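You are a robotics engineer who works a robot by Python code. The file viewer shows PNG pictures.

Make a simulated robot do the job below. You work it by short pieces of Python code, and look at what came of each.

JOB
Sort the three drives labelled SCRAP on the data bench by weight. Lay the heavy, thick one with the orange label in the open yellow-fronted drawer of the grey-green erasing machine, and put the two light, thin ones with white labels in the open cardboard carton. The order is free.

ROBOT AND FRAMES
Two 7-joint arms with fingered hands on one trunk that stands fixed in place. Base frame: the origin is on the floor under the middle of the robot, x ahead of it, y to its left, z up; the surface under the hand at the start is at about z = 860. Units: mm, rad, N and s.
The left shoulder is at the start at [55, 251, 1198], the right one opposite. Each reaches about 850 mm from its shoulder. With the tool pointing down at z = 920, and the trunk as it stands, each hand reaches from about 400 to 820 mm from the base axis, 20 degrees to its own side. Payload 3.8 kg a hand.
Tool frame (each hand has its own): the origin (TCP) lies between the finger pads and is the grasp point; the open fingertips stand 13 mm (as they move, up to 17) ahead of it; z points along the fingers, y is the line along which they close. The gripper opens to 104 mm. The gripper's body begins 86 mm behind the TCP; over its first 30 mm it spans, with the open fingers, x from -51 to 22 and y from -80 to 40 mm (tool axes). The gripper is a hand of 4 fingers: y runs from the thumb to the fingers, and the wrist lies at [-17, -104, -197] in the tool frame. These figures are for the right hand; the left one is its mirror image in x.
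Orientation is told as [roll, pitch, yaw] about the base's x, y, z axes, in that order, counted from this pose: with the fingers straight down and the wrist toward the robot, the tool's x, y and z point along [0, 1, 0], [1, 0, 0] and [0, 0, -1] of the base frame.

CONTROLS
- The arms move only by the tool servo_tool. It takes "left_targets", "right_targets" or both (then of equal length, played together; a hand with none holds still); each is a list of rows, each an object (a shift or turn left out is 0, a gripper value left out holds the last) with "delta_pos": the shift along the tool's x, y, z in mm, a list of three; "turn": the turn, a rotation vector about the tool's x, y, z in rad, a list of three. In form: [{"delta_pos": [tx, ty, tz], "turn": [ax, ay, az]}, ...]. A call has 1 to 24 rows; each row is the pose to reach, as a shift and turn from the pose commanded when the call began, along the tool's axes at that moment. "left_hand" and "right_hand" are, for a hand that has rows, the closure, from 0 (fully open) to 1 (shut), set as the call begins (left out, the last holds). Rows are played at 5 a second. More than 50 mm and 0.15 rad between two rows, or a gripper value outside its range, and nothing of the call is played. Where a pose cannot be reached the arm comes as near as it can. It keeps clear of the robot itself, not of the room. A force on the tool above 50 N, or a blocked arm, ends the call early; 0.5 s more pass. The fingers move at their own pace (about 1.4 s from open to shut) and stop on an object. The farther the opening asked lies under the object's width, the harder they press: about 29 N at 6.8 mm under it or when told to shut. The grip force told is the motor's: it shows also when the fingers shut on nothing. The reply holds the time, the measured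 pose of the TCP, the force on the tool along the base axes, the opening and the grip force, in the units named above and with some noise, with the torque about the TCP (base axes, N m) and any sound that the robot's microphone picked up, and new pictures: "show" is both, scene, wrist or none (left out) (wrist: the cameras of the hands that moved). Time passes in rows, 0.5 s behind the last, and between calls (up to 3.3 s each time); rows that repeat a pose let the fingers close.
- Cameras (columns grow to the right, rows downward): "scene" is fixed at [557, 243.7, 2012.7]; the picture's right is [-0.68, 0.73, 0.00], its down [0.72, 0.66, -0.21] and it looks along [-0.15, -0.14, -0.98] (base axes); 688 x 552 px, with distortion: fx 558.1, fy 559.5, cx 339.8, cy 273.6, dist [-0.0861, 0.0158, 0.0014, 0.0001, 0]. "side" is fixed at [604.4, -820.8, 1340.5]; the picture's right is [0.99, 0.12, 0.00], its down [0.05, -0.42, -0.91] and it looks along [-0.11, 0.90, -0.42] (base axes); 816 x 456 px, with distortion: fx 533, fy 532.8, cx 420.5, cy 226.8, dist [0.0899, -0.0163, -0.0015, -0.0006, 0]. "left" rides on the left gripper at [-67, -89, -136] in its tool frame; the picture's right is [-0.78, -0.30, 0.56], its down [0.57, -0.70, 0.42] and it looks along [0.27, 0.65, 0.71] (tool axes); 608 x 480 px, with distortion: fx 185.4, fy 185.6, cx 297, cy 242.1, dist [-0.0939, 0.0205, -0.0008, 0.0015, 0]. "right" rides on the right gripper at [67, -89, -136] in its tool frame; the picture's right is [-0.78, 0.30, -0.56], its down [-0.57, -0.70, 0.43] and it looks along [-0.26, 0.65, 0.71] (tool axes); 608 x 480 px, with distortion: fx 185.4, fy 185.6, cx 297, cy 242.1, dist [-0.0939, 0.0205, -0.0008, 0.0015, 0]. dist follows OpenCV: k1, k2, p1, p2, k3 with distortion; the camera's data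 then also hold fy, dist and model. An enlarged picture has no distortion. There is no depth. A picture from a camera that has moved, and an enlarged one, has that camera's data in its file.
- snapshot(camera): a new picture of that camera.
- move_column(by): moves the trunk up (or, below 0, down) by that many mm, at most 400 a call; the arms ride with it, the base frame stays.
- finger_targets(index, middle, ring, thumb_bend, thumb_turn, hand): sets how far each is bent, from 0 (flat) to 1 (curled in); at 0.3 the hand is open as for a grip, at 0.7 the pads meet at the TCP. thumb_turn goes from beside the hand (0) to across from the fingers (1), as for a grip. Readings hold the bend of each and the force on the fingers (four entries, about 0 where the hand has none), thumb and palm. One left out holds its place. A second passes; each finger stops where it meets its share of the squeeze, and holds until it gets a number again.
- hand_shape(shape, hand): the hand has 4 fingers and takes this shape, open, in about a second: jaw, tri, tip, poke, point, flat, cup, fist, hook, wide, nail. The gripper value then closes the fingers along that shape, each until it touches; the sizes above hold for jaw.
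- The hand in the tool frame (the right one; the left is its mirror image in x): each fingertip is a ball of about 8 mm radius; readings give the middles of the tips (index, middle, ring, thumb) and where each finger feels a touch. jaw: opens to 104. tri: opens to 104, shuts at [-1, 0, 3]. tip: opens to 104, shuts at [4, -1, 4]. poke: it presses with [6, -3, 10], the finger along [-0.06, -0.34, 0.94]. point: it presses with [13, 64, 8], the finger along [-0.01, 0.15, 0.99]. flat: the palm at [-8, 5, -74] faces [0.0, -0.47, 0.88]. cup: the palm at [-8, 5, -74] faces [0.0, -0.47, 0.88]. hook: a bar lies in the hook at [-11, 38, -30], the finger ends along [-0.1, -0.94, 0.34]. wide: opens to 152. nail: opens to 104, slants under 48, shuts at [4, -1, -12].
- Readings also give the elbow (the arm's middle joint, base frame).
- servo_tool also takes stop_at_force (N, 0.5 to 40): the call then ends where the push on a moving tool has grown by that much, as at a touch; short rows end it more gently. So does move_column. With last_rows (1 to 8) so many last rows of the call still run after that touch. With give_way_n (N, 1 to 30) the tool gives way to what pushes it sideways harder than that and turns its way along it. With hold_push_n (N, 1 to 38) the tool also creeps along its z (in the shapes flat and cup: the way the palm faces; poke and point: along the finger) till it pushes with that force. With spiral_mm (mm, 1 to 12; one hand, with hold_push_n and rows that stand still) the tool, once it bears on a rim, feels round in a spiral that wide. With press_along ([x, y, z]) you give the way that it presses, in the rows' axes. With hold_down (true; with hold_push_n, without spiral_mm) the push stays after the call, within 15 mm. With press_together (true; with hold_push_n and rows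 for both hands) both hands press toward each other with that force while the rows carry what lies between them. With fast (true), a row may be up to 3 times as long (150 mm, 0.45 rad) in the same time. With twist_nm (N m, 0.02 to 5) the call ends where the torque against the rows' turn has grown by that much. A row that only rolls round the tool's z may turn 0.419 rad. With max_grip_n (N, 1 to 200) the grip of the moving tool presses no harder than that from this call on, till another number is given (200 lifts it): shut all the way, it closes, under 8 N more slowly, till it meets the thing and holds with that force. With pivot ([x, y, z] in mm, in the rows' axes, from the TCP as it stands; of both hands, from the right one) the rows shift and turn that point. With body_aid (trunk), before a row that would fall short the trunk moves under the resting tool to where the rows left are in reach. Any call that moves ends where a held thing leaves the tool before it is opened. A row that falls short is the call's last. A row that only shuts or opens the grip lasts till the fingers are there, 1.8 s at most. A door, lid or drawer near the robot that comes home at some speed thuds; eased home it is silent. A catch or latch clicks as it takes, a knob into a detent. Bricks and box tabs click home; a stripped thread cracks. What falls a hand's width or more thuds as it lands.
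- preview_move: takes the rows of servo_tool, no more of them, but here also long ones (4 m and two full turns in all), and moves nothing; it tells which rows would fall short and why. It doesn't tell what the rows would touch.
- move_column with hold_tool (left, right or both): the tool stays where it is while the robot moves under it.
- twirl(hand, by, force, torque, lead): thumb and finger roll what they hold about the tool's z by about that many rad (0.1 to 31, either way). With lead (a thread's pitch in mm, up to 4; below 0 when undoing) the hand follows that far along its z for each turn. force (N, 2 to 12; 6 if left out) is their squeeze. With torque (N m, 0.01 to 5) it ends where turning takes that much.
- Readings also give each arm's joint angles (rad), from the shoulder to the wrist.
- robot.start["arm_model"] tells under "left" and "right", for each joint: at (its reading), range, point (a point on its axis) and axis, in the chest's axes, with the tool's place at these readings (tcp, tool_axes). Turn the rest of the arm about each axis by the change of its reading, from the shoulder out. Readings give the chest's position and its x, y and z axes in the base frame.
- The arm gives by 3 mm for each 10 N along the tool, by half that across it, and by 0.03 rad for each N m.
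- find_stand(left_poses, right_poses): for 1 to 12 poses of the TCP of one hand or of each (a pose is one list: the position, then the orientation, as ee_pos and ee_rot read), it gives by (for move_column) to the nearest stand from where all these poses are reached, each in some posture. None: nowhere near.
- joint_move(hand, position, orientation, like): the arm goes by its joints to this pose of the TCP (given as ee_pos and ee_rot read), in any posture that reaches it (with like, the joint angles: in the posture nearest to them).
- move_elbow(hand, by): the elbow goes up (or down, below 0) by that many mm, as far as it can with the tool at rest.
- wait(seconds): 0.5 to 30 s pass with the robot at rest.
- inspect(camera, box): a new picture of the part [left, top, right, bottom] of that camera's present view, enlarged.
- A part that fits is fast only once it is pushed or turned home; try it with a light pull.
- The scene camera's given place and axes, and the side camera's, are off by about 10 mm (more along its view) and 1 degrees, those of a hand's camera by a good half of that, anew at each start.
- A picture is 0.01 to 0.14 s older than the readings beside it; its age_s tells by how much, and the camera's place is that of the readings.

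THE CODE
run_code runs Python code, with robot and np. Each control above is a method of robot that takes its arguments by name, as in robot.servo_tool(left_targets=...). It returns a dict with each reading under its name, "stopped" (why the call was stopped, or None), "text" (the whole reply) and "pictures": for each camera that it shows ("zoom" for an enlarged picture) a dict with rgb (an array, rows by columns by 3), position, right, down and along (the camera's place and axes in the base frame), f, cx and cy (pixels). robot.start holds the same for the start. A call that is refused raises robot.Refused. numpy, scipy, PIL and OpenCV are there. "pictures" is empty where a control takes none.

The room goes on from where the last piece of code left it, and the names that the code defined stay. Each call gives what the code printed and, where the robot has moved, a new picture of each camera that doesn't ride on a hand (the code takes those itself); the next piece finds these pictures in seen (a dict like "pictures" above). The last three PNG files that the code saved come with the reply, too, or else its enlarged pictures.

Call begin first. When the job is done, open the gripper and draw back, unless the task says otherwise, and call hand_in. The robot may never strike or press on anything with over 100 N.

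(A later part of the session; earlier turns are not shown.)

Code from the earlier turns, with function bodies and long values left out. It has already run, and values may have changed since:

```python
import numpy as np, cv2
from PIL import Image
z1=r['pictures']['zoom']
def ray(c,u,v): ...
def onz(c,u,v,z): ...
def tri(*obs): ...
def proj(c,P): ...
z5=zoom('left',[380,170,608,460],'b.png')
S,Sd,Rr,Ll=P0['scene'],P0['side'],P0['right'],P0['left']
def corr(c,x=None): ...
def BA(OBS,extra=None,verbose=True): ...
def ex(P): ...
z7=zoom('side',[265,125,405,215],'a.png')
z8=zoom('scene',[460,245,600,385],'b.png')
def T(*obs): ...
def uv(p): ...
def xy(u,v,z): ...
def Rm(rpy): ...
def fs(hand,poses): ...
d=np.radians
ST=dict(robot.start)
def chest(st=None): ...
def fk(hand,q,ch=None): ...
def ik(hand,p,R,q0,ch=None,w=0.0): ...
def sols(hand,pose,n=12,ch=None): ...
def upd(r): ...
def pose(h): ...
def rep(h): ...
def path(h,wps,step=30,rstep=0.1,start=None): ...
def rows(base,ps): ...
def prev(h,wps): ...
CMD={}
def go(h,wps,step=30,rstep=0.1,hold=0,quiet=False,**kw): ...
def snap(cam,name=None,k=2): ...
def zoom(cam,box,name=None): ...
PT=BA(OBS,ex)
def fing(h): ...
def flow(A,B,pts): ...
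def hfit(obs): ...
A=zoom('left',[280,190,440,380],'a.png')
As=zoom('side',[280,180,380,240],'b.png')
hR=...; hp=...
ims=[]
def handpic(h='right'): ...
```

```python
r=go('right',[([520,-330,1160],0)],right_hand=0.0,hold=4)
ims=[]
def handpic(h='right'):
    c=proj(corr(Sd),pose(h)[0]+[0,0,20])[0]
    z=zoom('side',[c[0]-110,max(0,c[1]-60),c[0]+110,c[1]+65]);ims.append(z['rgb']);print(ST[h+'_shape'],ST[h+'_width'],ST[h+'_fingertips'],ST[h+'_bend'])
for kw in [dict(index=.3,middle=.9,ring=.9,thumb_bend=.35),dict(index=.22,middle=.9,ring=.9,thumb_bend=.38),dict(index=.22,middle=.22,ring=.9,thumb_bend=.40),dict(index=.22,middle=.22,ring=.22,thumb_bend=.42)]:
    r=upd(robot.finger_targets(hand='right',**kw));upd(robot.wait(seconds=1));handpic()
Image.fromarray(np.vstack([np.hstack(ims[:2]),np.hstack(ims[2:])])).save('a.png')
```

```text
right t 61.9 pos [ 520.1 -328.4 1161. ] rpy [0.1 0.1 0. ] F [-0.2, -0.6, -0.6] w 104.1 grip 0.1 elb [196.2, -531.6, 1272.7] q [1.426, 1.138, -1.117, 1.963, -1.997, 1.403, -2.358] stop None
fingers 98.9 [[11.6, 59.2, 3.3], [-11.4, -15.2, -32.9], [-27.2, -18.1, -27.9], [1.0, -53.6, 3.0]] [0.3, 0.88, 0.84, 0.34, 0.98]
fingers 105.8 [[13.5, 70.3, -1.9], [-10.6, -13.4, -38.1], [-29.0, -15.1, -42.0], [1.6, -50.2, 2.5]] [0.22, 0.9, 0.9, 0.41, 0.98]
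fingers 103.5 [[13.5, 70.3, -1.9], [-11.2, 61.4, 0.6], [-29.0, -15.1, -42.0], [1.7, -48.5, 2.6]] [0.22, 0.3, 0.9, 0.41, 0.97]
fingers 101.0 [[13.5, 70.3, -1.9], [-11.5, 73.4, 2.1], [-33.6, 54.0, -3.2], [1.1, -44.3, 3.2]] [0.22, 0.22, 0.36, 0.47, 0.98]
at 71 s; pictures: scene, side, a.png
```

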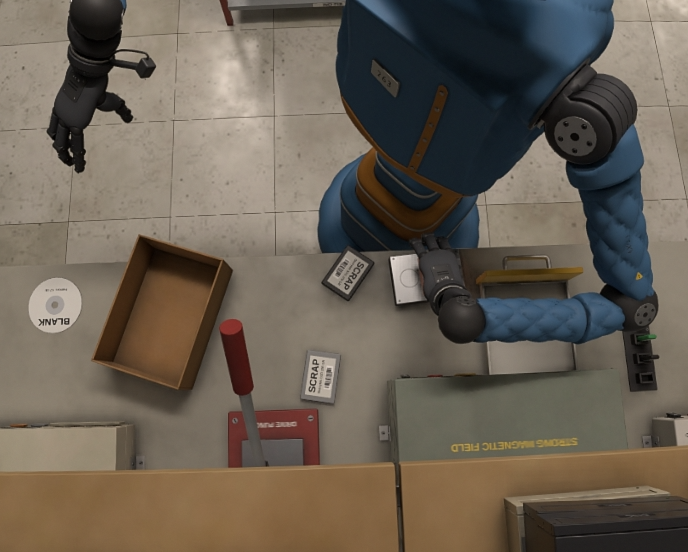

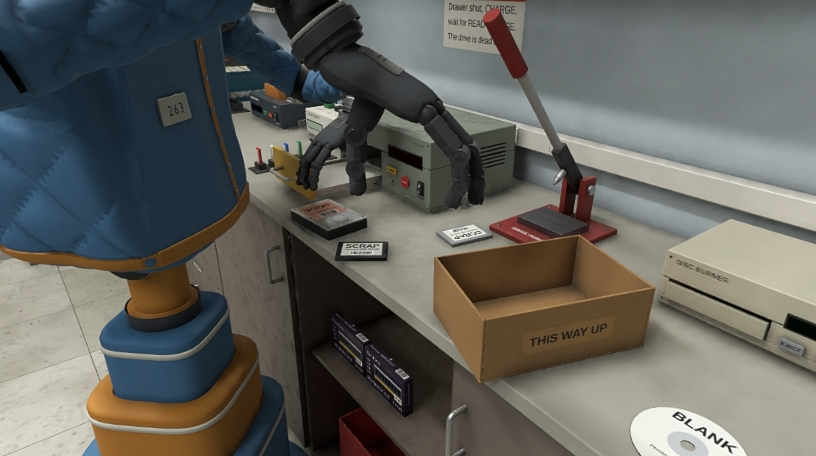

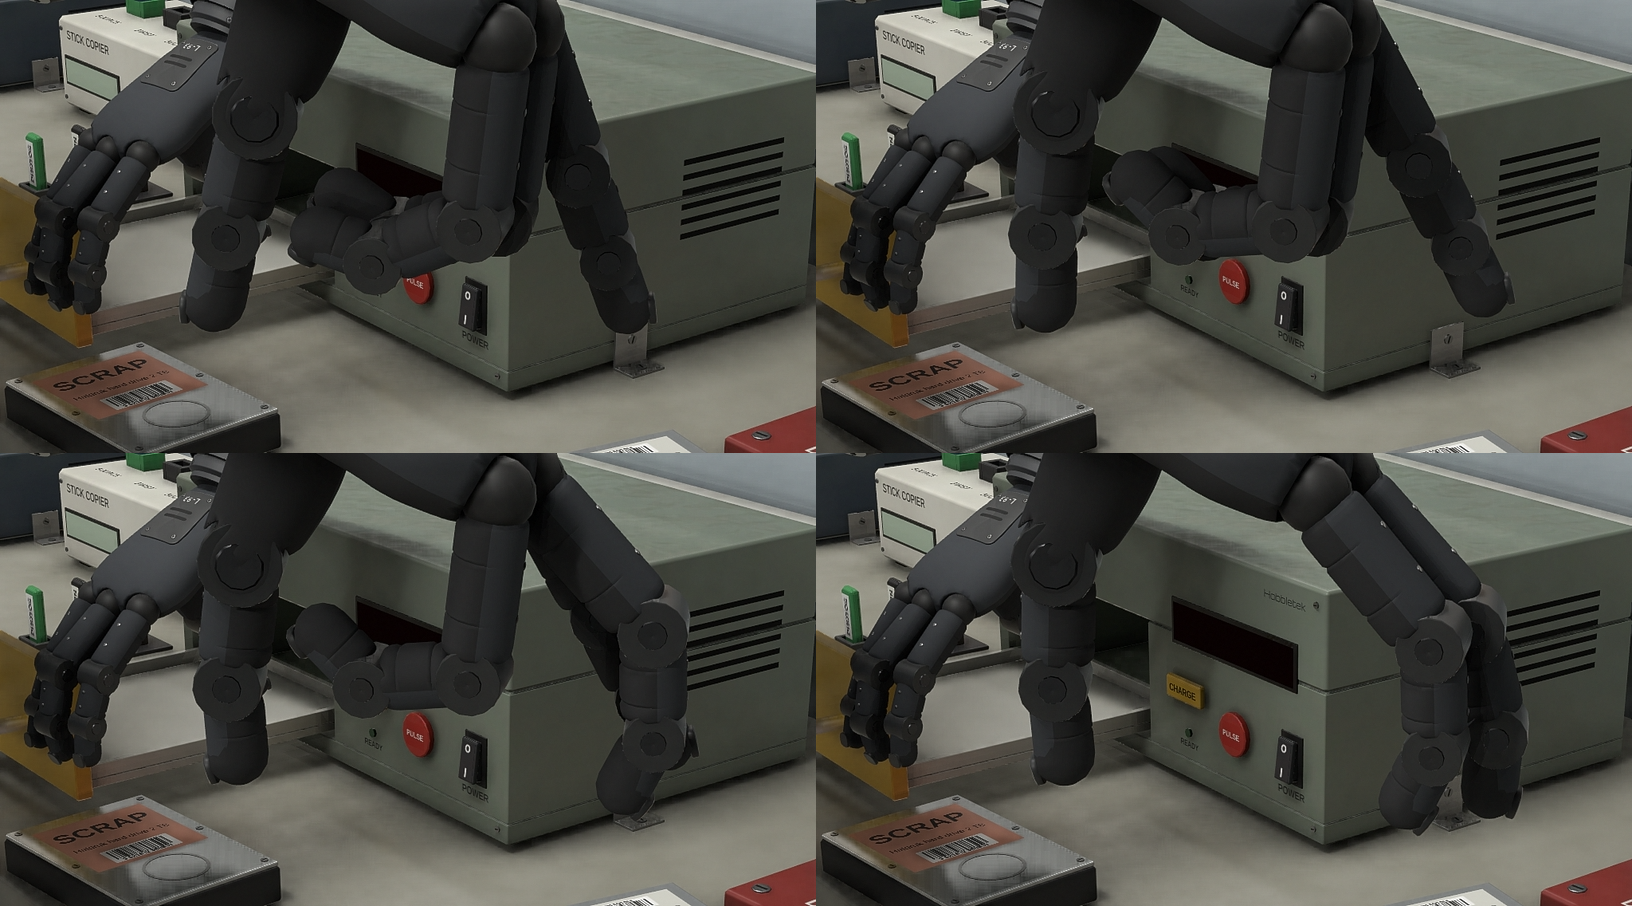

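```python
upd(robot.hand_shape(shape='jaw',hand='right'))
go('right',[([470,-330,1230],0)],quiet=True)
r=upd(robot.finger_targets(hand='left',index=0.08,middle=0.16,ring=0.14,thumb_bend=0.29));upd(robot.wait(seconds=0.5));fing('left');print(ST['left_bend'])
YH=-137.0
Rg=Rm([0,0,d(YH)])
hc2=np.array([267.8,216.8,0])
tg=hc2-Rg@[10,8,0];tg[2]=873.5;print(tg)
CMD.clear()
r=go('left',[([tg[0],tg[1],950],YH),([tg[0],tg[1],905],YH)],step=15,hold=2,max_grip_n=22)
r=go('left',[(tg,YH)],step=6,stop_at_force=5,hold=1);fing('left')
p,R=pose('left');print([ (uv(p+R@t)) for t in np.array(ST['left_fingertips'])])
L3=snap('left','a.png');As=zoom('side',[275,175,385,245],'b.png')
```

```text
forces [0.0, 0.0, 0.1, 0.0, 0.0, 0.0] touch [[-14.4, 33.8, 14.7], None, None, None] tips [[-15.3, 87.4, -15.6], [10.6, 83.5, -2.1], [36.8, 81.1, -9.7], [-2.1, -62.0, 1.4]] meanF [-0.09, 0.02, 0.28] T [0.0, -0.01, -0.02]
[0.07, 0.16, 0.14, 0.28, 0.97]
[266.8 229.6 873.5]
left t 75.8 pos [264.9 230.9 903.5] rpy [  -0.2   -0.1 -136.9] F [-0.3, 0.1, -0.3] w 136.7 grip 0.0 elb [125.1, 481.8, 1088.1] q [0.354, 0.869, -0.653, 2.065, 1.527, -1.682, -1.522] stop None
left t 77.6 pos [266.  229.5 872.3] rpy [  -0.3   -0.1 -136.9] F [-0.3, -0.2, 0.2] w 136.6 grip 0.0 elb [123.5, 482.2, 1078.2] q [0.326, 0.845, -0.686, 1.995, 1.47, -1.642, -1.588] stop None
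 forces [0.0, 0.0, 0.0, 0.1, 0.1, 0.0] touch [[-14.4, 33.8, 14.7], None, None, None] tips [[-16.1, 87.9, -16.3], [10.6, 83.5, -2.1], [36.8, 81.1, -9.7], [-2.0, -62.1, 0.4]] meanF [-0.08, -0.19, -0.03] T [-0.02, 0.0, -0.01]
[array([263.1,  -6.8, 888.9]), array([266.6, -33.6, 874.5]), array([268.1, -59.9, 882. ]), array([412.5, -25.9, 871.8])]
at 78 s; pictures: scene, side, a.png, b.png
```

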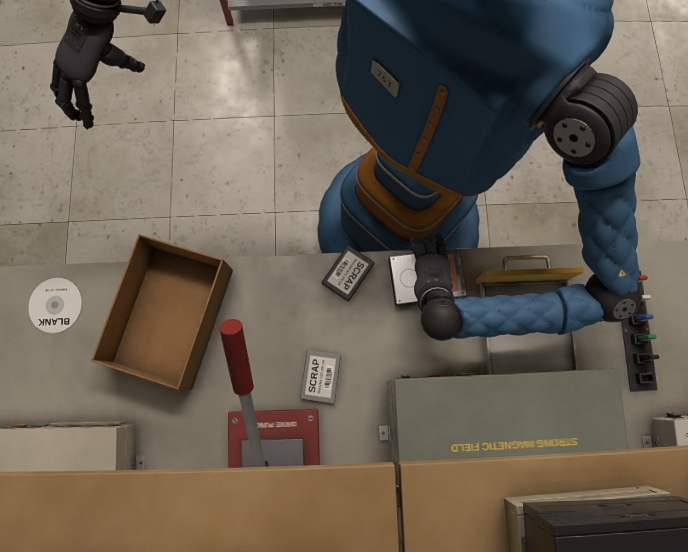

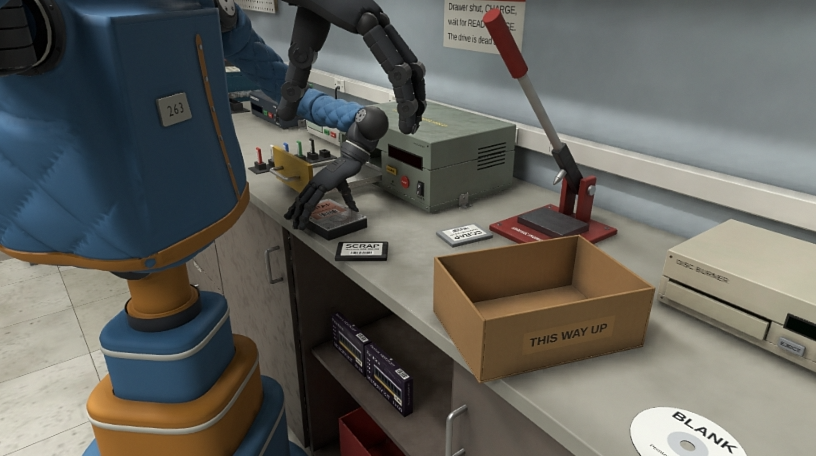

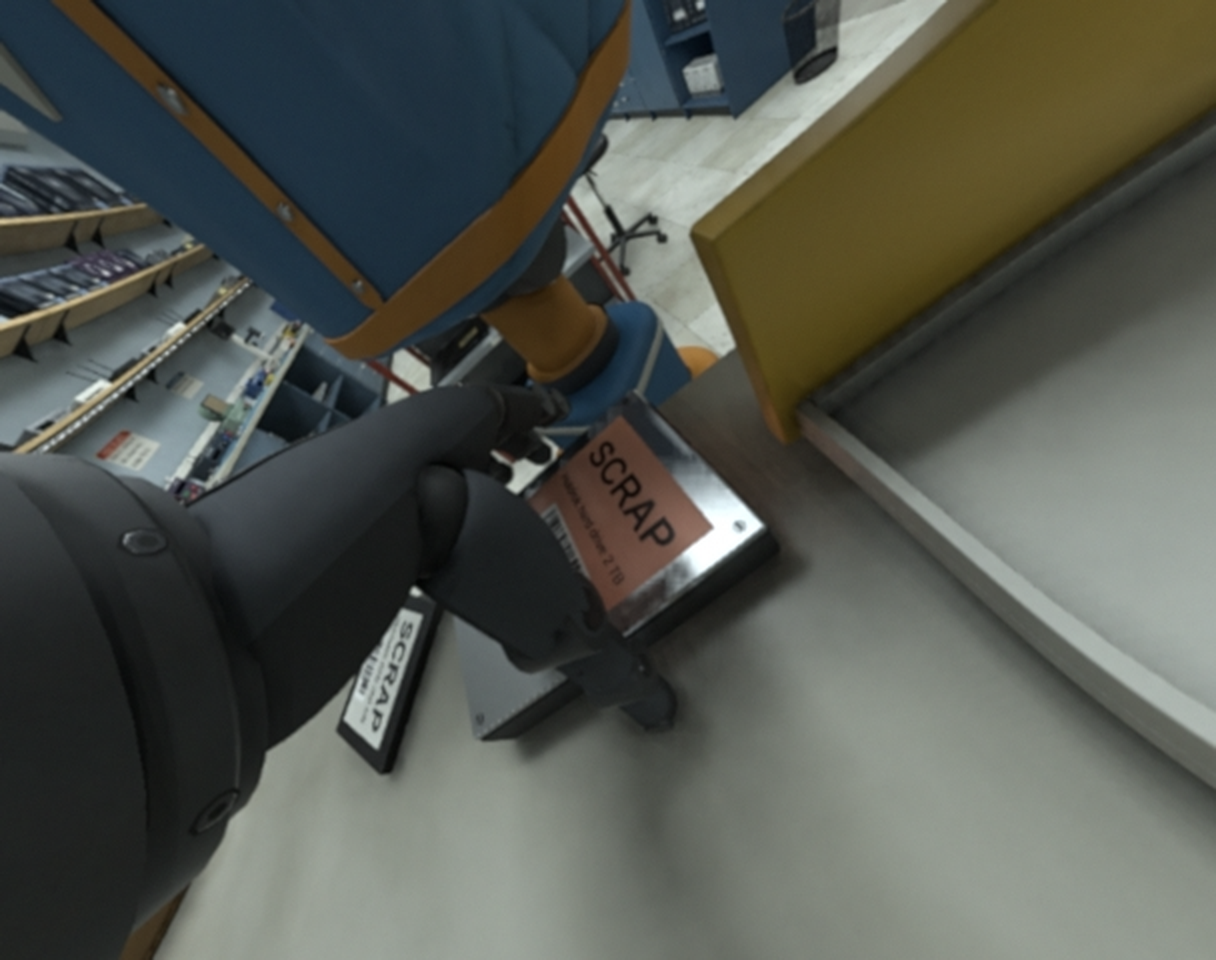

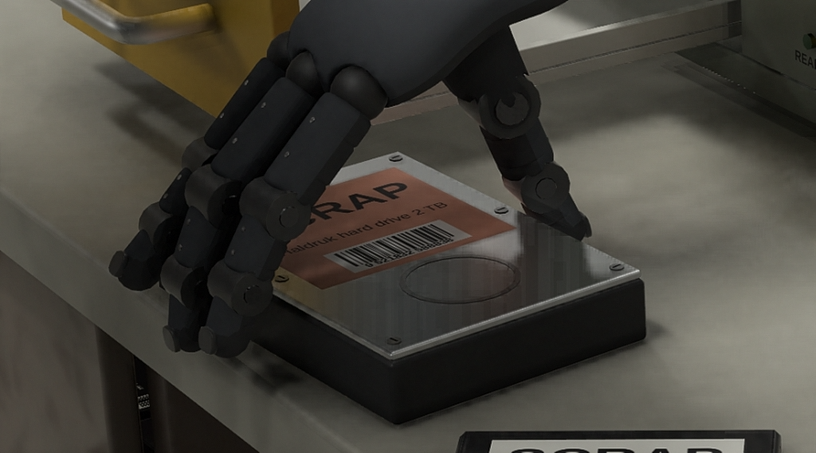

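```python
def upd(r):
    for k in [k for k in ST if k.endswith('_touch') or k.endswith('mean force')]: ST.pop(k)
    for k,v in r.items():
        if k not in('pictures','text'): ST[k]=v
    return r
r=go('left',[([tg[0],tg[1],874.8],YH)],hold=1)
r=upd(robot.finger_targets(hand='left',middle=0.55,ring=0.55,thumb_bend=0.62));rep('left');fing('left')
r=upd(robot.wait(seconds=1.5));rep('left');fing('left');print(ST['left_bend'])
L3=snap('left','a.png');As=zoom('side',[275,175,385,245],'b.png')
```

```text
left t 78.2 pos [267.6 229.7 873.9] rpy [  -0.2   -0.1 -136.9] F [0.6, -0.1, 0.3] w 136.7 grip 0.1 elb [119.5, 478.3, 1076.2] q [0.326, 0.846, -0.684, 1.998, 1.473, -1.642, -1.585] stop None
left t 79.5 pos [265.3 228.3 874.8] rpy [   0.    -0.4 -137.1] F [-1.3, -1.1, 2.2] w 138.8 grip 7.1 elb [119.5, 478.3, 1076.2] q [0.326, 0.846, -0.682, 1.998, 1.478, -1.644, -1.588] stop None
 forces [0.0, 5.8, 3.7, 0.0, 5.1, 0.0] touch [None, [10.5, 50.2, 10.9], [33.3, 43.2, 2.9], [-1.9, -54.3, -12.1]] tips [[-16.1, 87.9, -16.3], [10.5, 51.9, 7.5], [33.9, 47.6, 2.9], [-2.2, -64.3, 0.1]] meanF [-0.56, -0.72, 0.93] T [-0.22, 0.17, -0.03]
left t 81.0 pos [265.2 228.2 875. ] rpy [  -0.1   -0.6 -137.2] F [-3.0, -1.1, 2.5] w 144.1 grip 11.3 elb [119.5, 478.3, 1076.2] q [0.326, 0.846, -0.682, 1.997, 1.482, -1.644, -1.59] stop None
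 forces [0.1, 8.2, 6.0, 0.0, 8.1, 0.0] touch [None, [10.7, 44.7, 11.8], [32.1, 38.2, 3.8], [-1.5, -58.8, -12.0]] tips [[-16.1, 87.9, -16.3], [10.1, 47.4, 7.1], [33.3, 42.2, 3.3], [-2.7, -69.9, -2.3]] meanF [-2.06, -1.83, 1.95] T [-0.17, 0.17, -0.06]
[0.06, 0.39, 0.42, 0.16, 0.95]
at 81 s; pictures: scene, side, a.png, b.png
```

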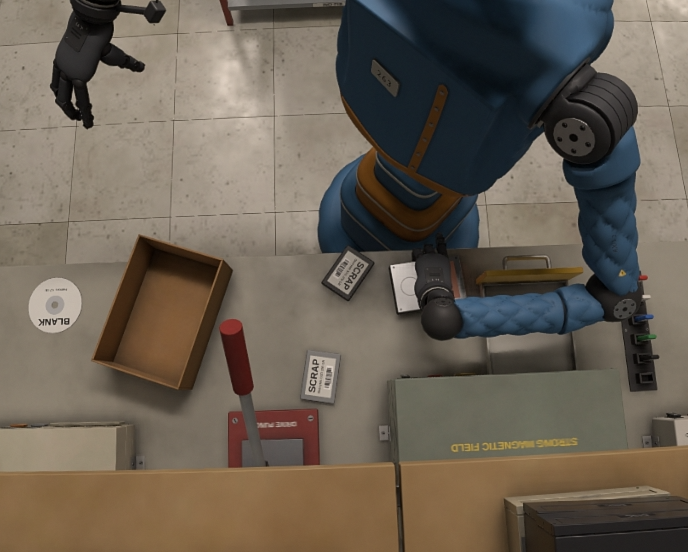

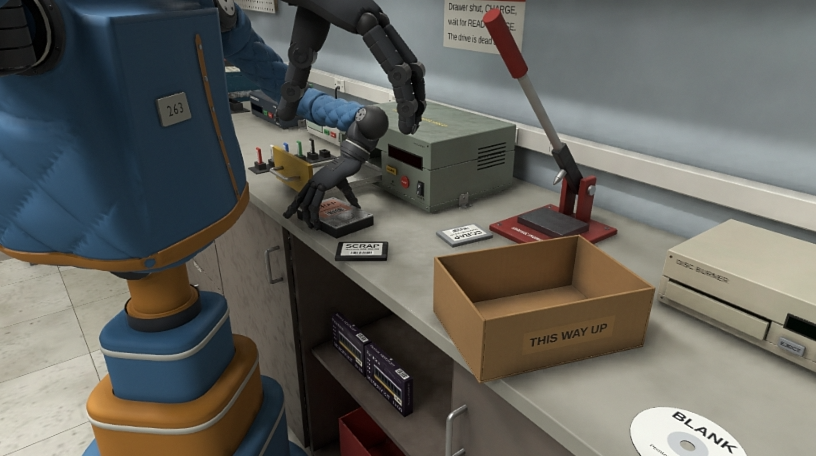

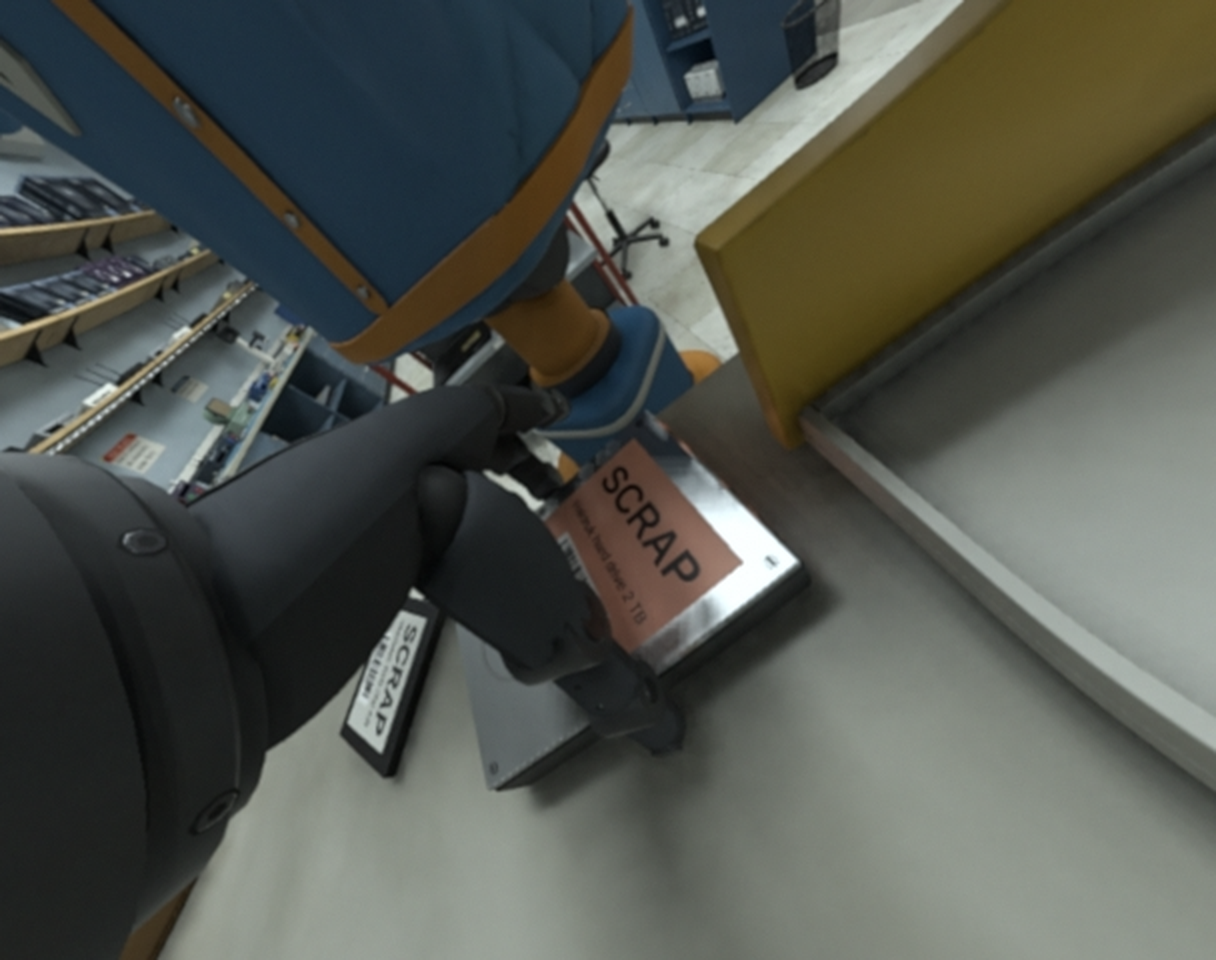

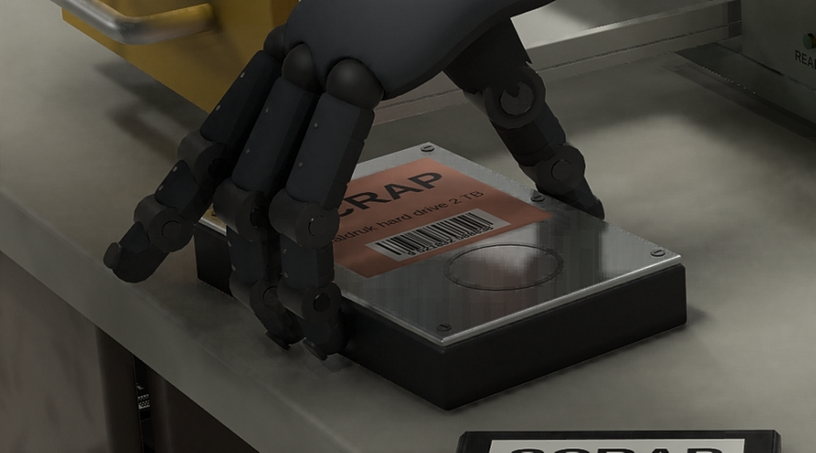

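```python
r=upd(robot.finger_targets(hand='left',middle=0.2,ring=0.2,thumb_bend=0.1));rep('left');fing('left')
A=zoom('left',[220,180,420,410],'a.png');As=zoom('side',[275,175,385,245],'b.png')
```

```text
left t 82.0 pos [265.6 230.3 873.7] rpy [  -0.2   -0.1 -137. ] F [-0.3, 0.2, 0.2] w 147.5 grip 0.0 elb [119.5, 478.3, 1076.2] q [0.326, 0.846, -0.684, 2.0, 1.473, -1.642, -1.585] stop None
 forces [0.0, 0.1, 0.1, 0.0, 0.0, 0.1] touch None tips [[-16.1, 87.9, -16.3], [11.3, 75.9, 0.6], [36.1, 73.0, -3.6], [0.8, -72.6, -4.9]] meanF [-0.35, -0.05, 0.88] T [0.0, -0.01, -0.01]
at 82 s; pictures: scene, side, a.png, b.png
```

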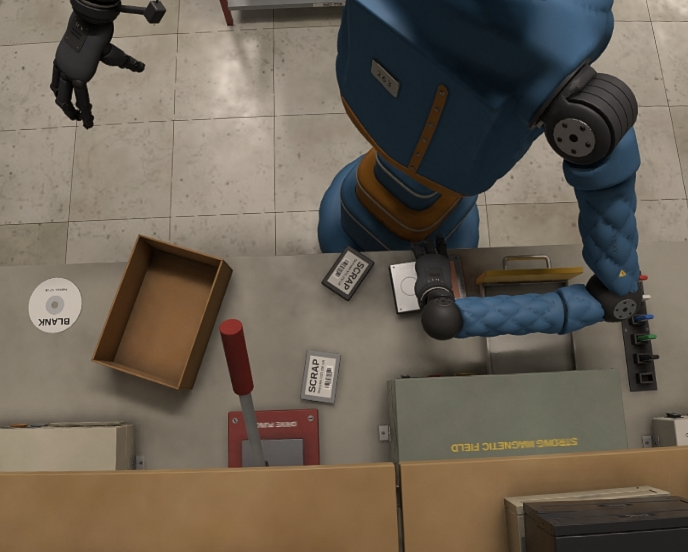

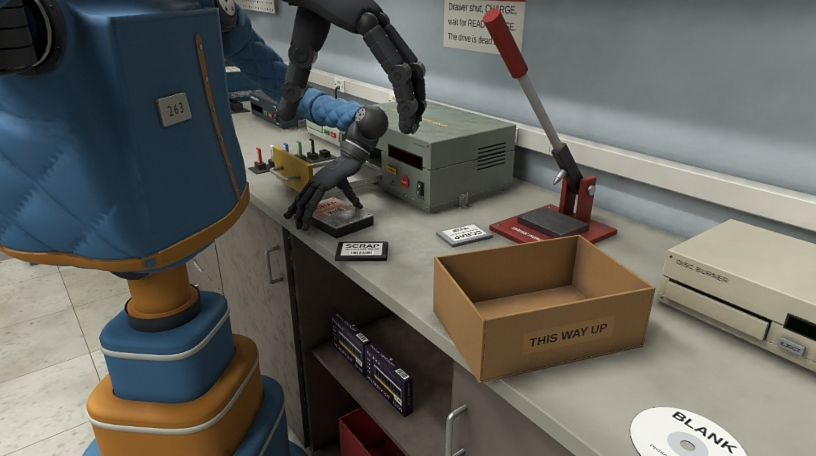

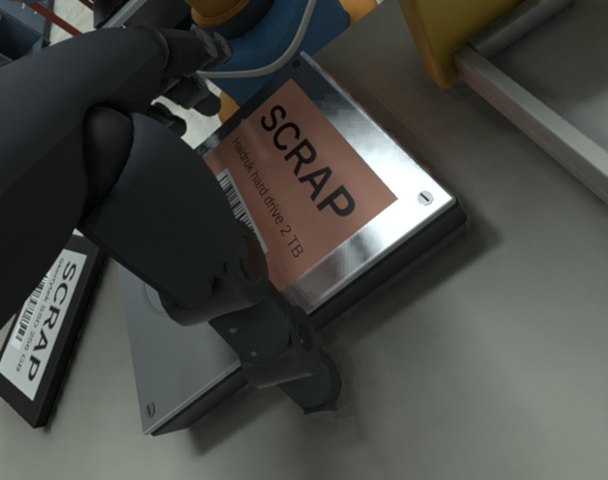

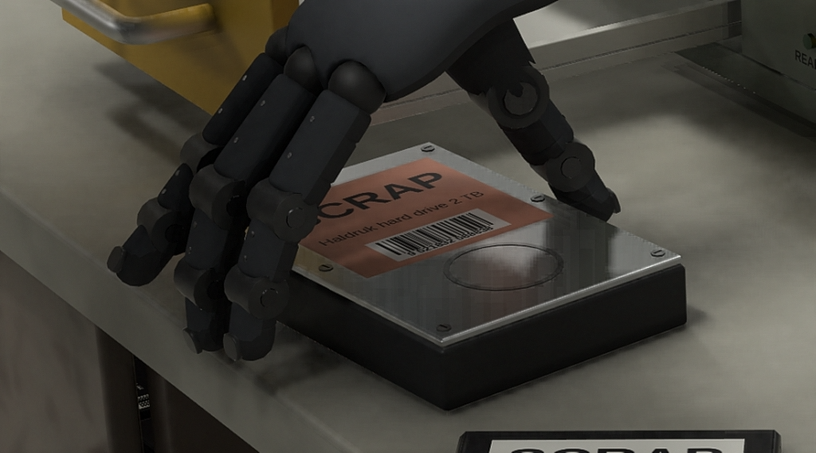

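```python
hp,hR=hfit([(As,'h_s1',444,327),(As,'h_s2',658,253),(As,'h_s3',428,148),(As,'h_s5',538,197),(As,'h_s6',325,268),(A,'h_s3',425,197),(A,'h_s4',297,63),(A,'h_s2',150,410)])
ang=np.degrees(np.arctan2(hR[1,0],hR[0,0]));print(hp,uv(hp),ang,hR[:,2]*100)
YH=ang-270-7;Rg=Rm([0,0,d(YH)])
tg=hp-Rg@[10,8,0];tg[2]=875.5;print(tg,YH)
r=go('left',[(tg,YH)],step=4,stop_at_force=5,hold=2)
r=upd(robot.finger_targets(hand='left',middle=0.25,ring=0.26,thumb_bend=0.30));rep('left');fing('left');print(ST['left_bend'])
r=upd(robot.finger_targets(hand='left',middle=0.31,ring=0.31,thumb_bend=0.65));rep('left');fing('left');print(ST['left_bend'])
r=upd(robot.wait(seconds=2));rep('left');fing('left');print(ST['left_bend'])
A=zoom('left',[220,180,420,410],'a.png');As=zoom('side',[275,175,385,245],'b.png')
```

```text
res [-0.2  0.   0.   0.1 -0.1 -0.  -0.   0.2  0.3  0.2  0.2 -0.1 -0.1 -0.4 -0.3  0.2]
[279.  229.  888.1] [359.2 -35.4 888.1] 141.37738132214298 [ -0.1  -1.3 100. ]
[277.7 241.8 875.5] -135.62261867785702
left t 83.6 pos [277.6 242.6 874.4] rpy [  -0.3    0.2 -135.4] F [-0.5, 0.1, -0.3] w 147.2 grip 0.0 elb [122.6, 481.4, 1079.2] q [0.337, 0.862, -0.665, 1.965, 1.489, -1.642, -1.604] stop None
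left t 84.5 pos [277.5 242.5 874.5] rpy [  -0.3    0.2 -135.4] F [-0.8, 0.4, -0.2] w 135.0 grip 0.1 elb [122.8, 483.6, 1082.9] q [0.337, 0.862, -0.665, 1.965, 1.489, -1.642, -1.604] stop None
 forces [0.0, 0.0, 0.0, 0.1, 0.0, 0.1] touch None tips [[-16.1, 87.9, -16.3], [11.6, 68.0, 2.1], [35.3, 65.7, -2.0], [-2.0, -59.9, 1.5]] meanF [-0.26, 0.09, 0.3] T [-0.01, -0.01, 0.01]
[0.06, 0.25, 0.26, 0.35, 0.97]
left t 85.7 pos [277.  241.6 874.5] rpy [  -0.3    0.6 -135.8] F [2.0, -1.1, 2.9] w 125.3 grip 16.6 elb [125.6, 482.8, 1082.2] q [0.34, 0.86, -0.668, 1.97, 1.485, -1.648, -1.602] stop None
 forces [0.0, 8.2, 7.8, 0.0, 17.1, 0.0] touch [None, [9.6, 58.8, 3.2], [34.2, 55.0, -2.6], [-4.1, -41.7, -10.2]] tips [[-16.1, 87.9, -16.3], [10.8, 64.0, 2.8], [35.0, 60.5, -0.6], [-4.9, -50.1, 4.3]] meanF [0.81, -0.13, 1.13] T [0.13, -0.1, -0.24]
[0.06, 0.28, 0.3, 0.07, 0.95]
left t 87.7 pos [276.9 241.6 874.5] rpy [  -0.3    0.6 -135.8] F [1.5, -1.3, 2.9] w 125.3 grip 16.9 elb [122.5, 481.2, 1081.5] q [0.34, 0.86, -0.668, 1.969, 1.485, -1.648, -1.602] stop None
 forces [0.1, 8.1, 7.8, 0.0, 17.2, 0.0] touch [None, [9.9, 59.4, 3.0], [33.8, 54.9, -2.2], [-4.1, -42.3, -9.6]] tips [[-16.1, 87.9, -16.3], [10.8, 64.0, 2.8], [35.0, 60.5, -0.6], [-4.9, -50.1, 4.3]] meanF [1.98, -0.55, 2.54] T [0.13, -0.13, -0.24]
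[0.06, 0.28, 0.3, 0.07, 0.95]
at 88 s; pictures: scene, side, a.png, b.png
```

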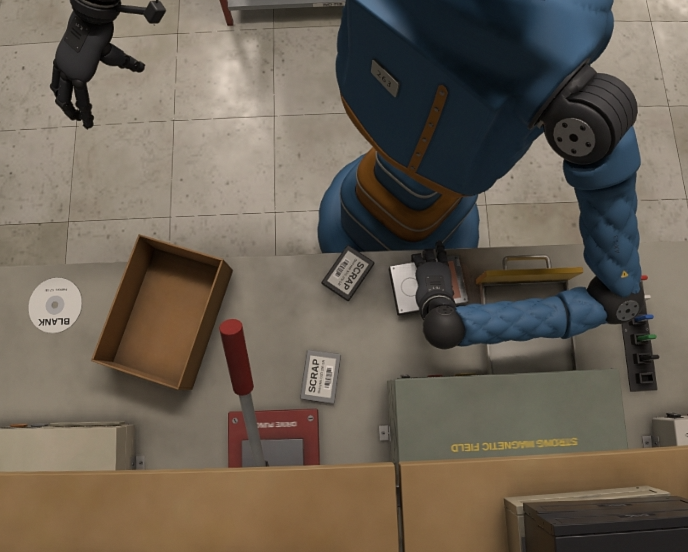

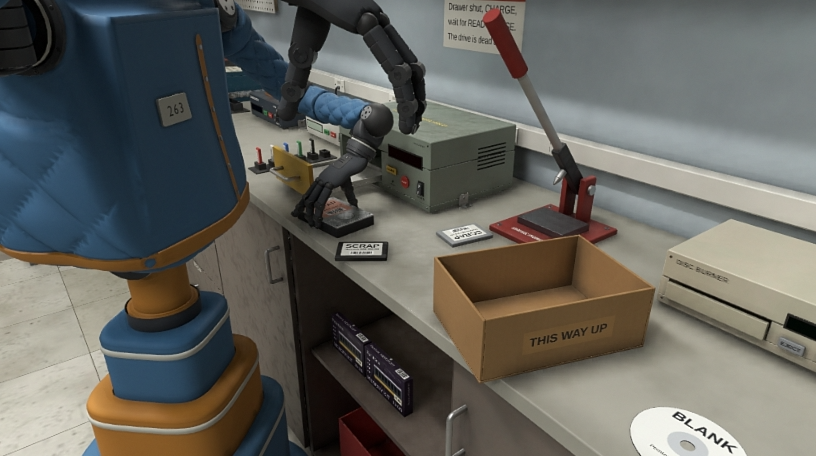

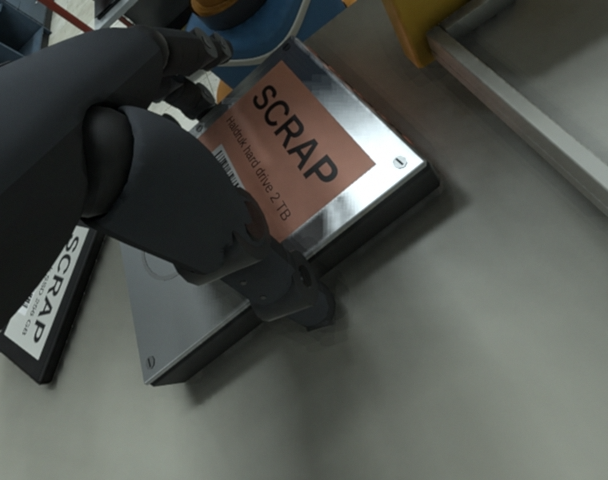

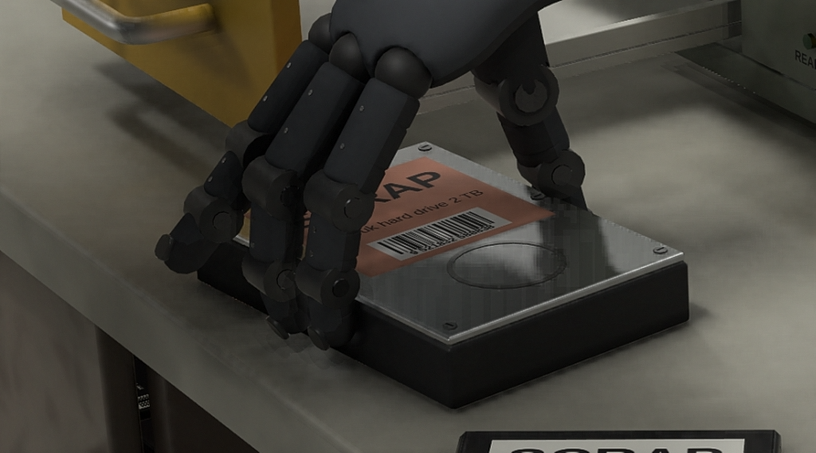

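```python
A0,As0=A,As
r=go('left',[([tg[0],tg[1],885],YH)],step=2,hold=3);fing('left')
A1=zoom('left',[220,180,420,410]);As1=zoom('side',[275,175,385,245])
r=upd(robot.wait(seconds=4));rep('left');fing('left')
A=zoom('left',[220,180,420,410]);As=zoom('side',[275,175,385,245])
ps=[(450,325),(661,250),(425,147),(430,240)]
print(flow(As0,As1,ps),flow(As1,As,ps))
pl=[(399,162),(286,46),(151,363),(322,175),(263,97)]
print(flow(A0,A1,pl),flow(A1,A,pl))
Image.fromarray(np.hstack([A1['rgb'],A['rgb']])).save('a.png')
Image.fromarray(np.vstack([As1['rgb'],As['rgb']])).save('b.png')
```

```text
left t 89.4 pos [276.3 242.3 884.6] rpy [  -0.5    0.3 -135.5] F [-0.1, -0.2, -6.9] w 124.7 grip 16.7 elb [124.8, 486.1, 1086.4] q [0.346, 0.871, -0.656, 1.988, 1.504, -1.655, -1.581] stop None
 forces [0.1, 8.6, 7.9, 0.0, 15.9, 0.1] touch [None, [9.7, 58.6, 2.6], [33.8, 55.1, -0.7], [-5.5, -40.7, -9.5]] tips [[-16.1, 87.9, -16.3], [10.8, 64.0, 2.8], [35.0, 60.5, -0.6], [-6.7, -49.9, 3.8]] meanF [-0.18, -0.18, -5.53] T [0.11, 0.0, -0.01]
left t 93.4 pos [276.2 242.2 884.4] rpy [  -0.5    0.3 -135.5] F [-0.1, 0.1, -5.7] w 124.7 grip 16.7 elb [124.8, 486.1, 1086.4] q [0.346, 0.871, -0.656, 1.988, 1.504, -1.655, -1.583] stop None
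 forces [0.1, 8.5, 8.0, 0.1, 15.9, 0.0] touch [None, [10.2, 59.2, 3.2], [34.5, 55.2, -0.8], [-5.9, -41.7, -8.9]] tips [[-16.1, 87.9, -16.3], [10.8, 64.0, 2.8], [35.0, 60.5, -0.6], [-6.7, -49.9, 3.8]] meanF [-0.13, -0.06, -5.73] T [0.04, 0.01, -0.02]
[[  6.  -22.7]
 [  0.  -22.4]
 [-10.3 -22.6]
 [ -1.7 -22.3]] [[-0.4  0.6]
 [ 1.3  0.1]
 [-0.4  0.8]
 [-0.4  0.7]]
[[ 1.9 -7. ]
 [ 4.8  4.1]
 [ 8.1  1.7]
 [ 2.4 -4.2]
 [-0.1 -1.2]] [[-0.1 -0.1]
 [ 0.2 -0.1]
 [-0.3  0.4]
 [ 0.1  0.1]
 [ 0.   0. ]]
at 93 s; pictures: scene, side, a.png, b.png
```

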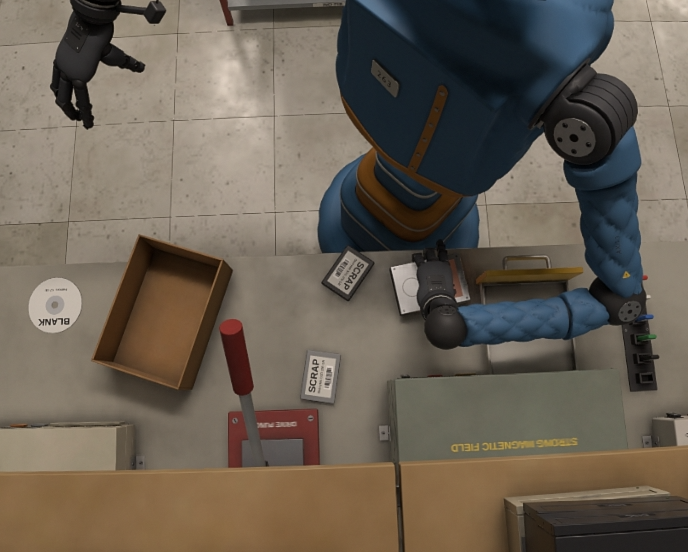

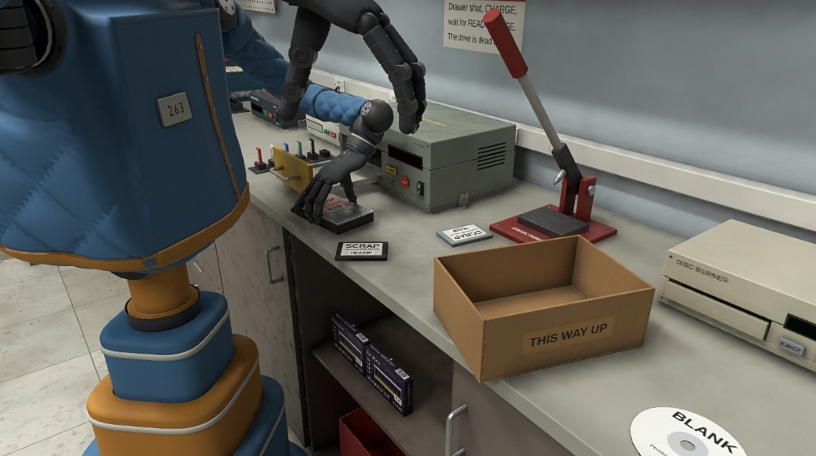

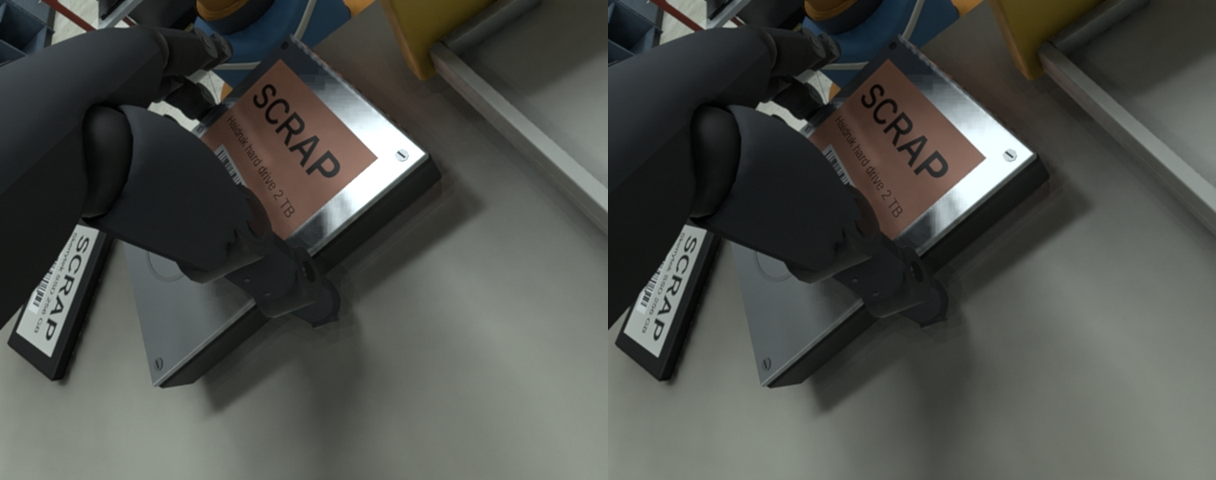

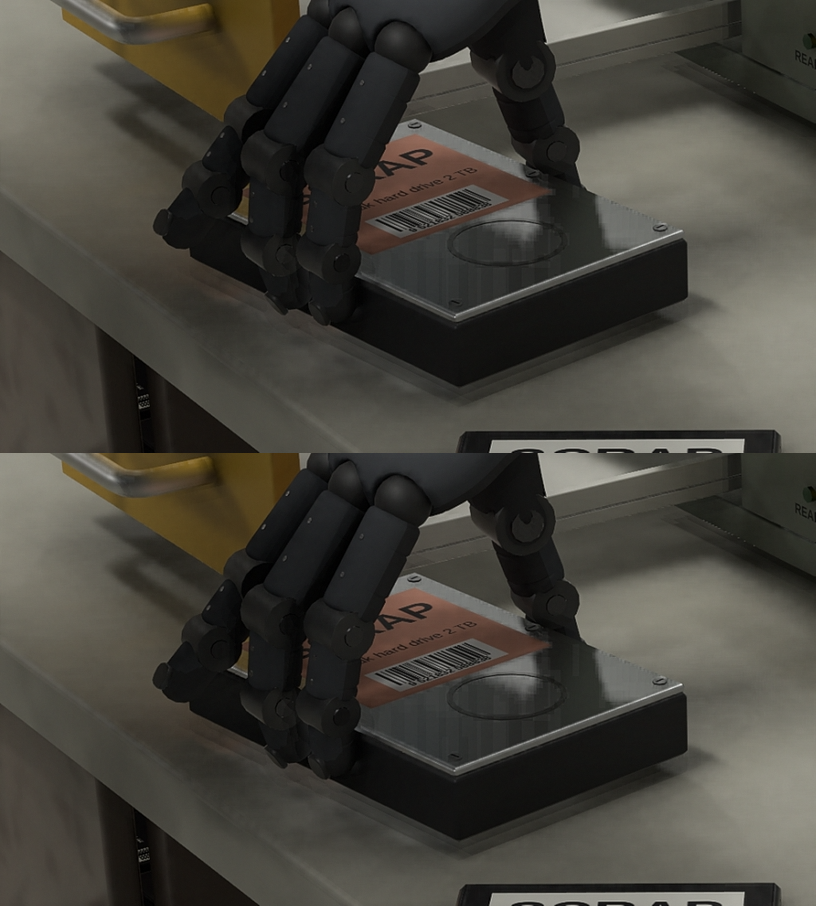

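```python
A1=A
r=go('left',[([tg[0],tg[1],896],YH)],step=4,hold=3);fing('left')
r=upd(robot.wait(seconds=2));fing('left')
A=zoom('left',[220,180,420,410],'a.png');As=zoom('side',[275,175,385,245],'b.png')
pl=[(402,156),(286,46),(159,364),(324,171),(263,97)]
print(flow(A1,A,pl))
print('tray',[uv(onz(corr(z8),u,v,905)) for u,v in [(160,152),(188,500),(480,140),(505,400)]])
print('plate',uv(PT['yel1']),uv(PT['yel2']),'machine',uv(T((z1,357,434),(z5,240,81))[0]),uv(T((z5,214,280),(z7,641,247))[0]))
print('floor: far corner top/bottom',[uv(onz(corr(z7),504,156,z)) for z in (903,905,907)],[uv(onz(corr(z7),504,174,z)) for z in (893,895,897)])
```

```text
left t 94.7 pos [275.  241.9 895.2] rpy [  -0.5    0.3 -135.5] F [-1.4, -1.0, -5.8] w 124.7 grip 16.2 elb [126.7, 486.7, 1089.7] q [0.356, 0.88, -0.646, 2.012, 1.525, -1.669, -1.559] stop None
 forces [0.0, 8.5, 7.8, 0.1, 15.9, 0.0] touch [None, [9.7, 58.7, 3.3], [34.0, 54.3, -0.9], [-6.0, -41.2, -9.7]] tips [[-16.1, 87.9, -16.3], [10.8, 64.0, 2.8], [35.0, 60.5, -0.6], [-6.7, -49.9, 3.8]] meanF [-0.23, 0.12, -5.83] T [0.08, -0.06, 0.01]
 forces [0.0, 8.6, 7.8, 0.0, 15.9, 0.1] touch [None, [10.1, 59.2, 3.6], [33.5, 54.9, -1.2], [-6.0, -41.1, -8.8]] tips [[-16.1, 87.9, -16.3], [10.8, 64.0, 2.8], [35.0, 60.5, -0.6], [-6.7, -49.9, 3.8]] meanF [0.06, -0.25, -5.88] T [0.06, -0.02, 0.0]
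[[ 0.1 -0. ]
 [ 4.6  3.6]
 [ 0.1 -0. ]
 [-0.  -0. ]
 [-0.  -0. ]]
tray [array([367.7,  73.8, 905. ]), array([547.2,  71.7, 905. ]), array([367.7, 242.1, 905. ]), array([503.1, 238.5, 905. ])]
plate [353.2  63.5 967. ] [353.4 253.7 968.6] machine [ 550.6 -129.9 1029.7] [558.   71.7 904.4]
floor: far corner top/bottom [array([586.9, 253. , 903. ]), array([583.5, 247.2, 905. ]), array([580.1, 241.4, 907. ])] [array([585.8, 251.9, 893. ]), array([582.5, 246.3, 895. ]), array([579.1, 240.6, 897. ])]
at 97 s; pictures: scene, side, a.png, b.png
```

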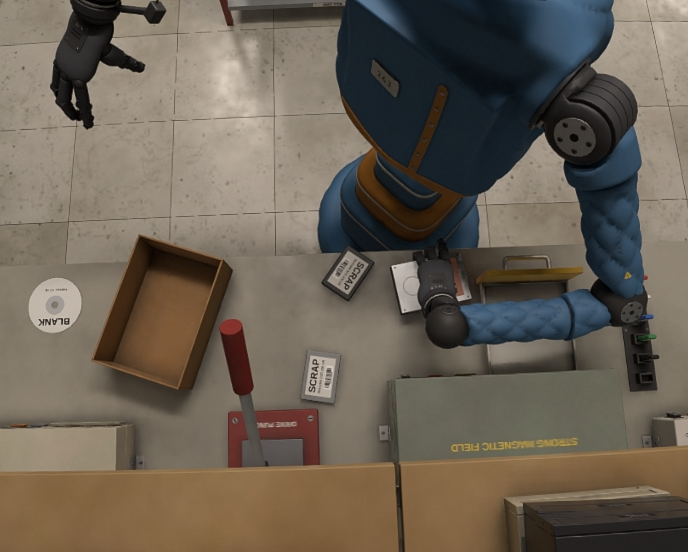

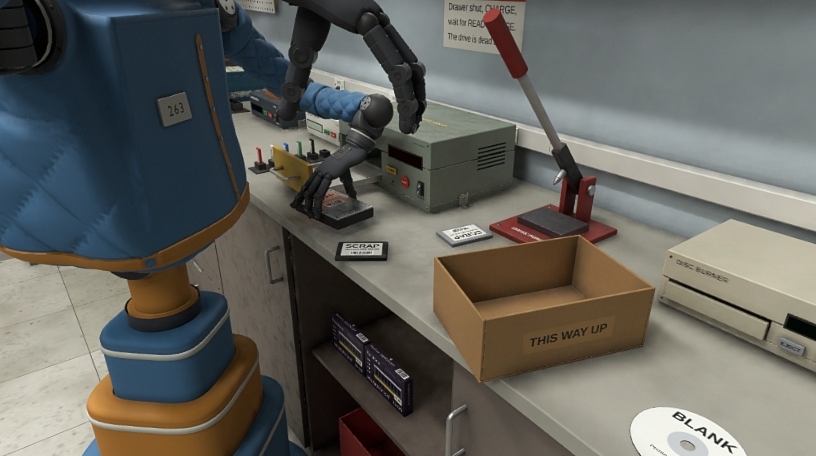

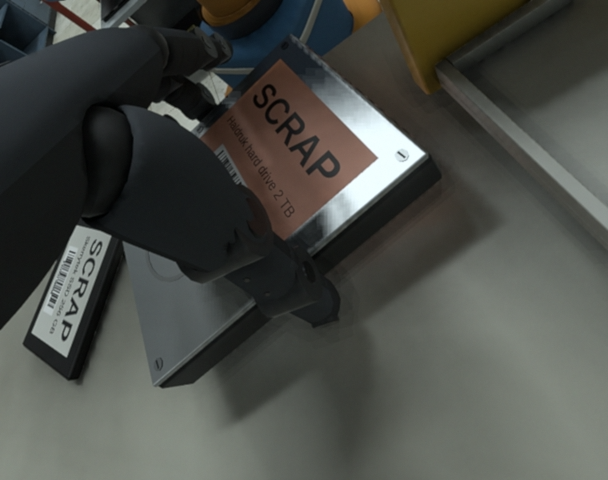

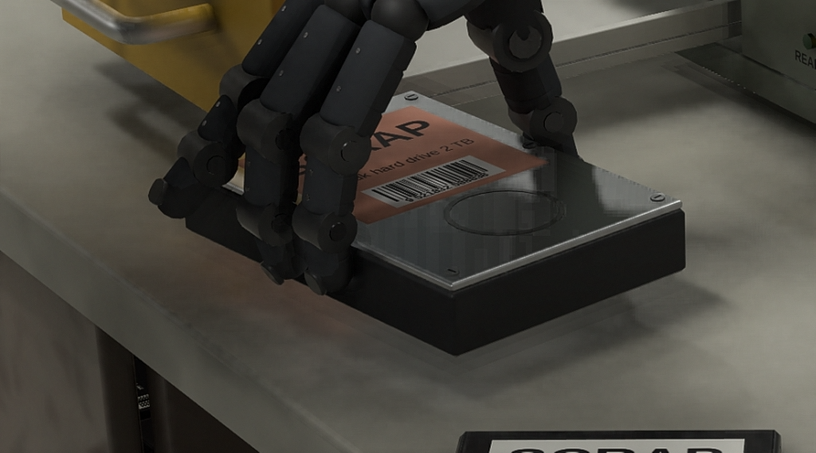

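```python
hp,hR=hfit([(As,'h_s1',453,271),(As,'h_s2',658,197),(As,'h_s3',411,96),(As,'h_s5',528,143),(A,'h_s3',402,155),(A,'h_s4',286,45),(A,'h_s2',159,364)])
p,R=pose('left')
HP=R.T@(hp-p);HR=R.T@hR
print(HP,HR*100)
off=np.degrees(np.arctan2(hR[1,0],hR[0,0]))-np.degrees(ST['left_ee_rot'][2]);print(off)
YT=225-off;print(YT)
def hpose(u,v,z,yaw):
    q=xy(u,v,0)-Rm([0,0,d(yaw)])@HP;q[2]=z;return (q,yaw)
W=[hpose(370,-40,925,YH),hpose(400,-40,972,YH),hpose(425,-35,972,(YH+YT)/2),hpose(435,-25,972,YT),hpose(453,0,972,YT),hpose(455,157,972,YT)]
prev('left',W+[hpose(457,157,908,YT)])
```

```text
res [-0.6  0.3 -0.4  0.3 -0.2  0.1  0.2  0.4  0.5 -0.4 -0.2 -0.3 -0.7  1.1]
[  8.6   5.1 -11.4] [[ -98.5   17.3    1.4]
 [  17.3   98.5   -0.2]
 [  -1.4    0.  -100. ]]
279.98584218914294
-54.98584218914294
every row is in reach
left fingertips at the last pose, as now bent (base frame): [[242.0, 353.0, 924.0], [250.0, 388.0, 904.0], [267.0, 405.0, 907.0], [170.0, 471.0, 903.0]]
at 97 s; pictures: scene, side
```

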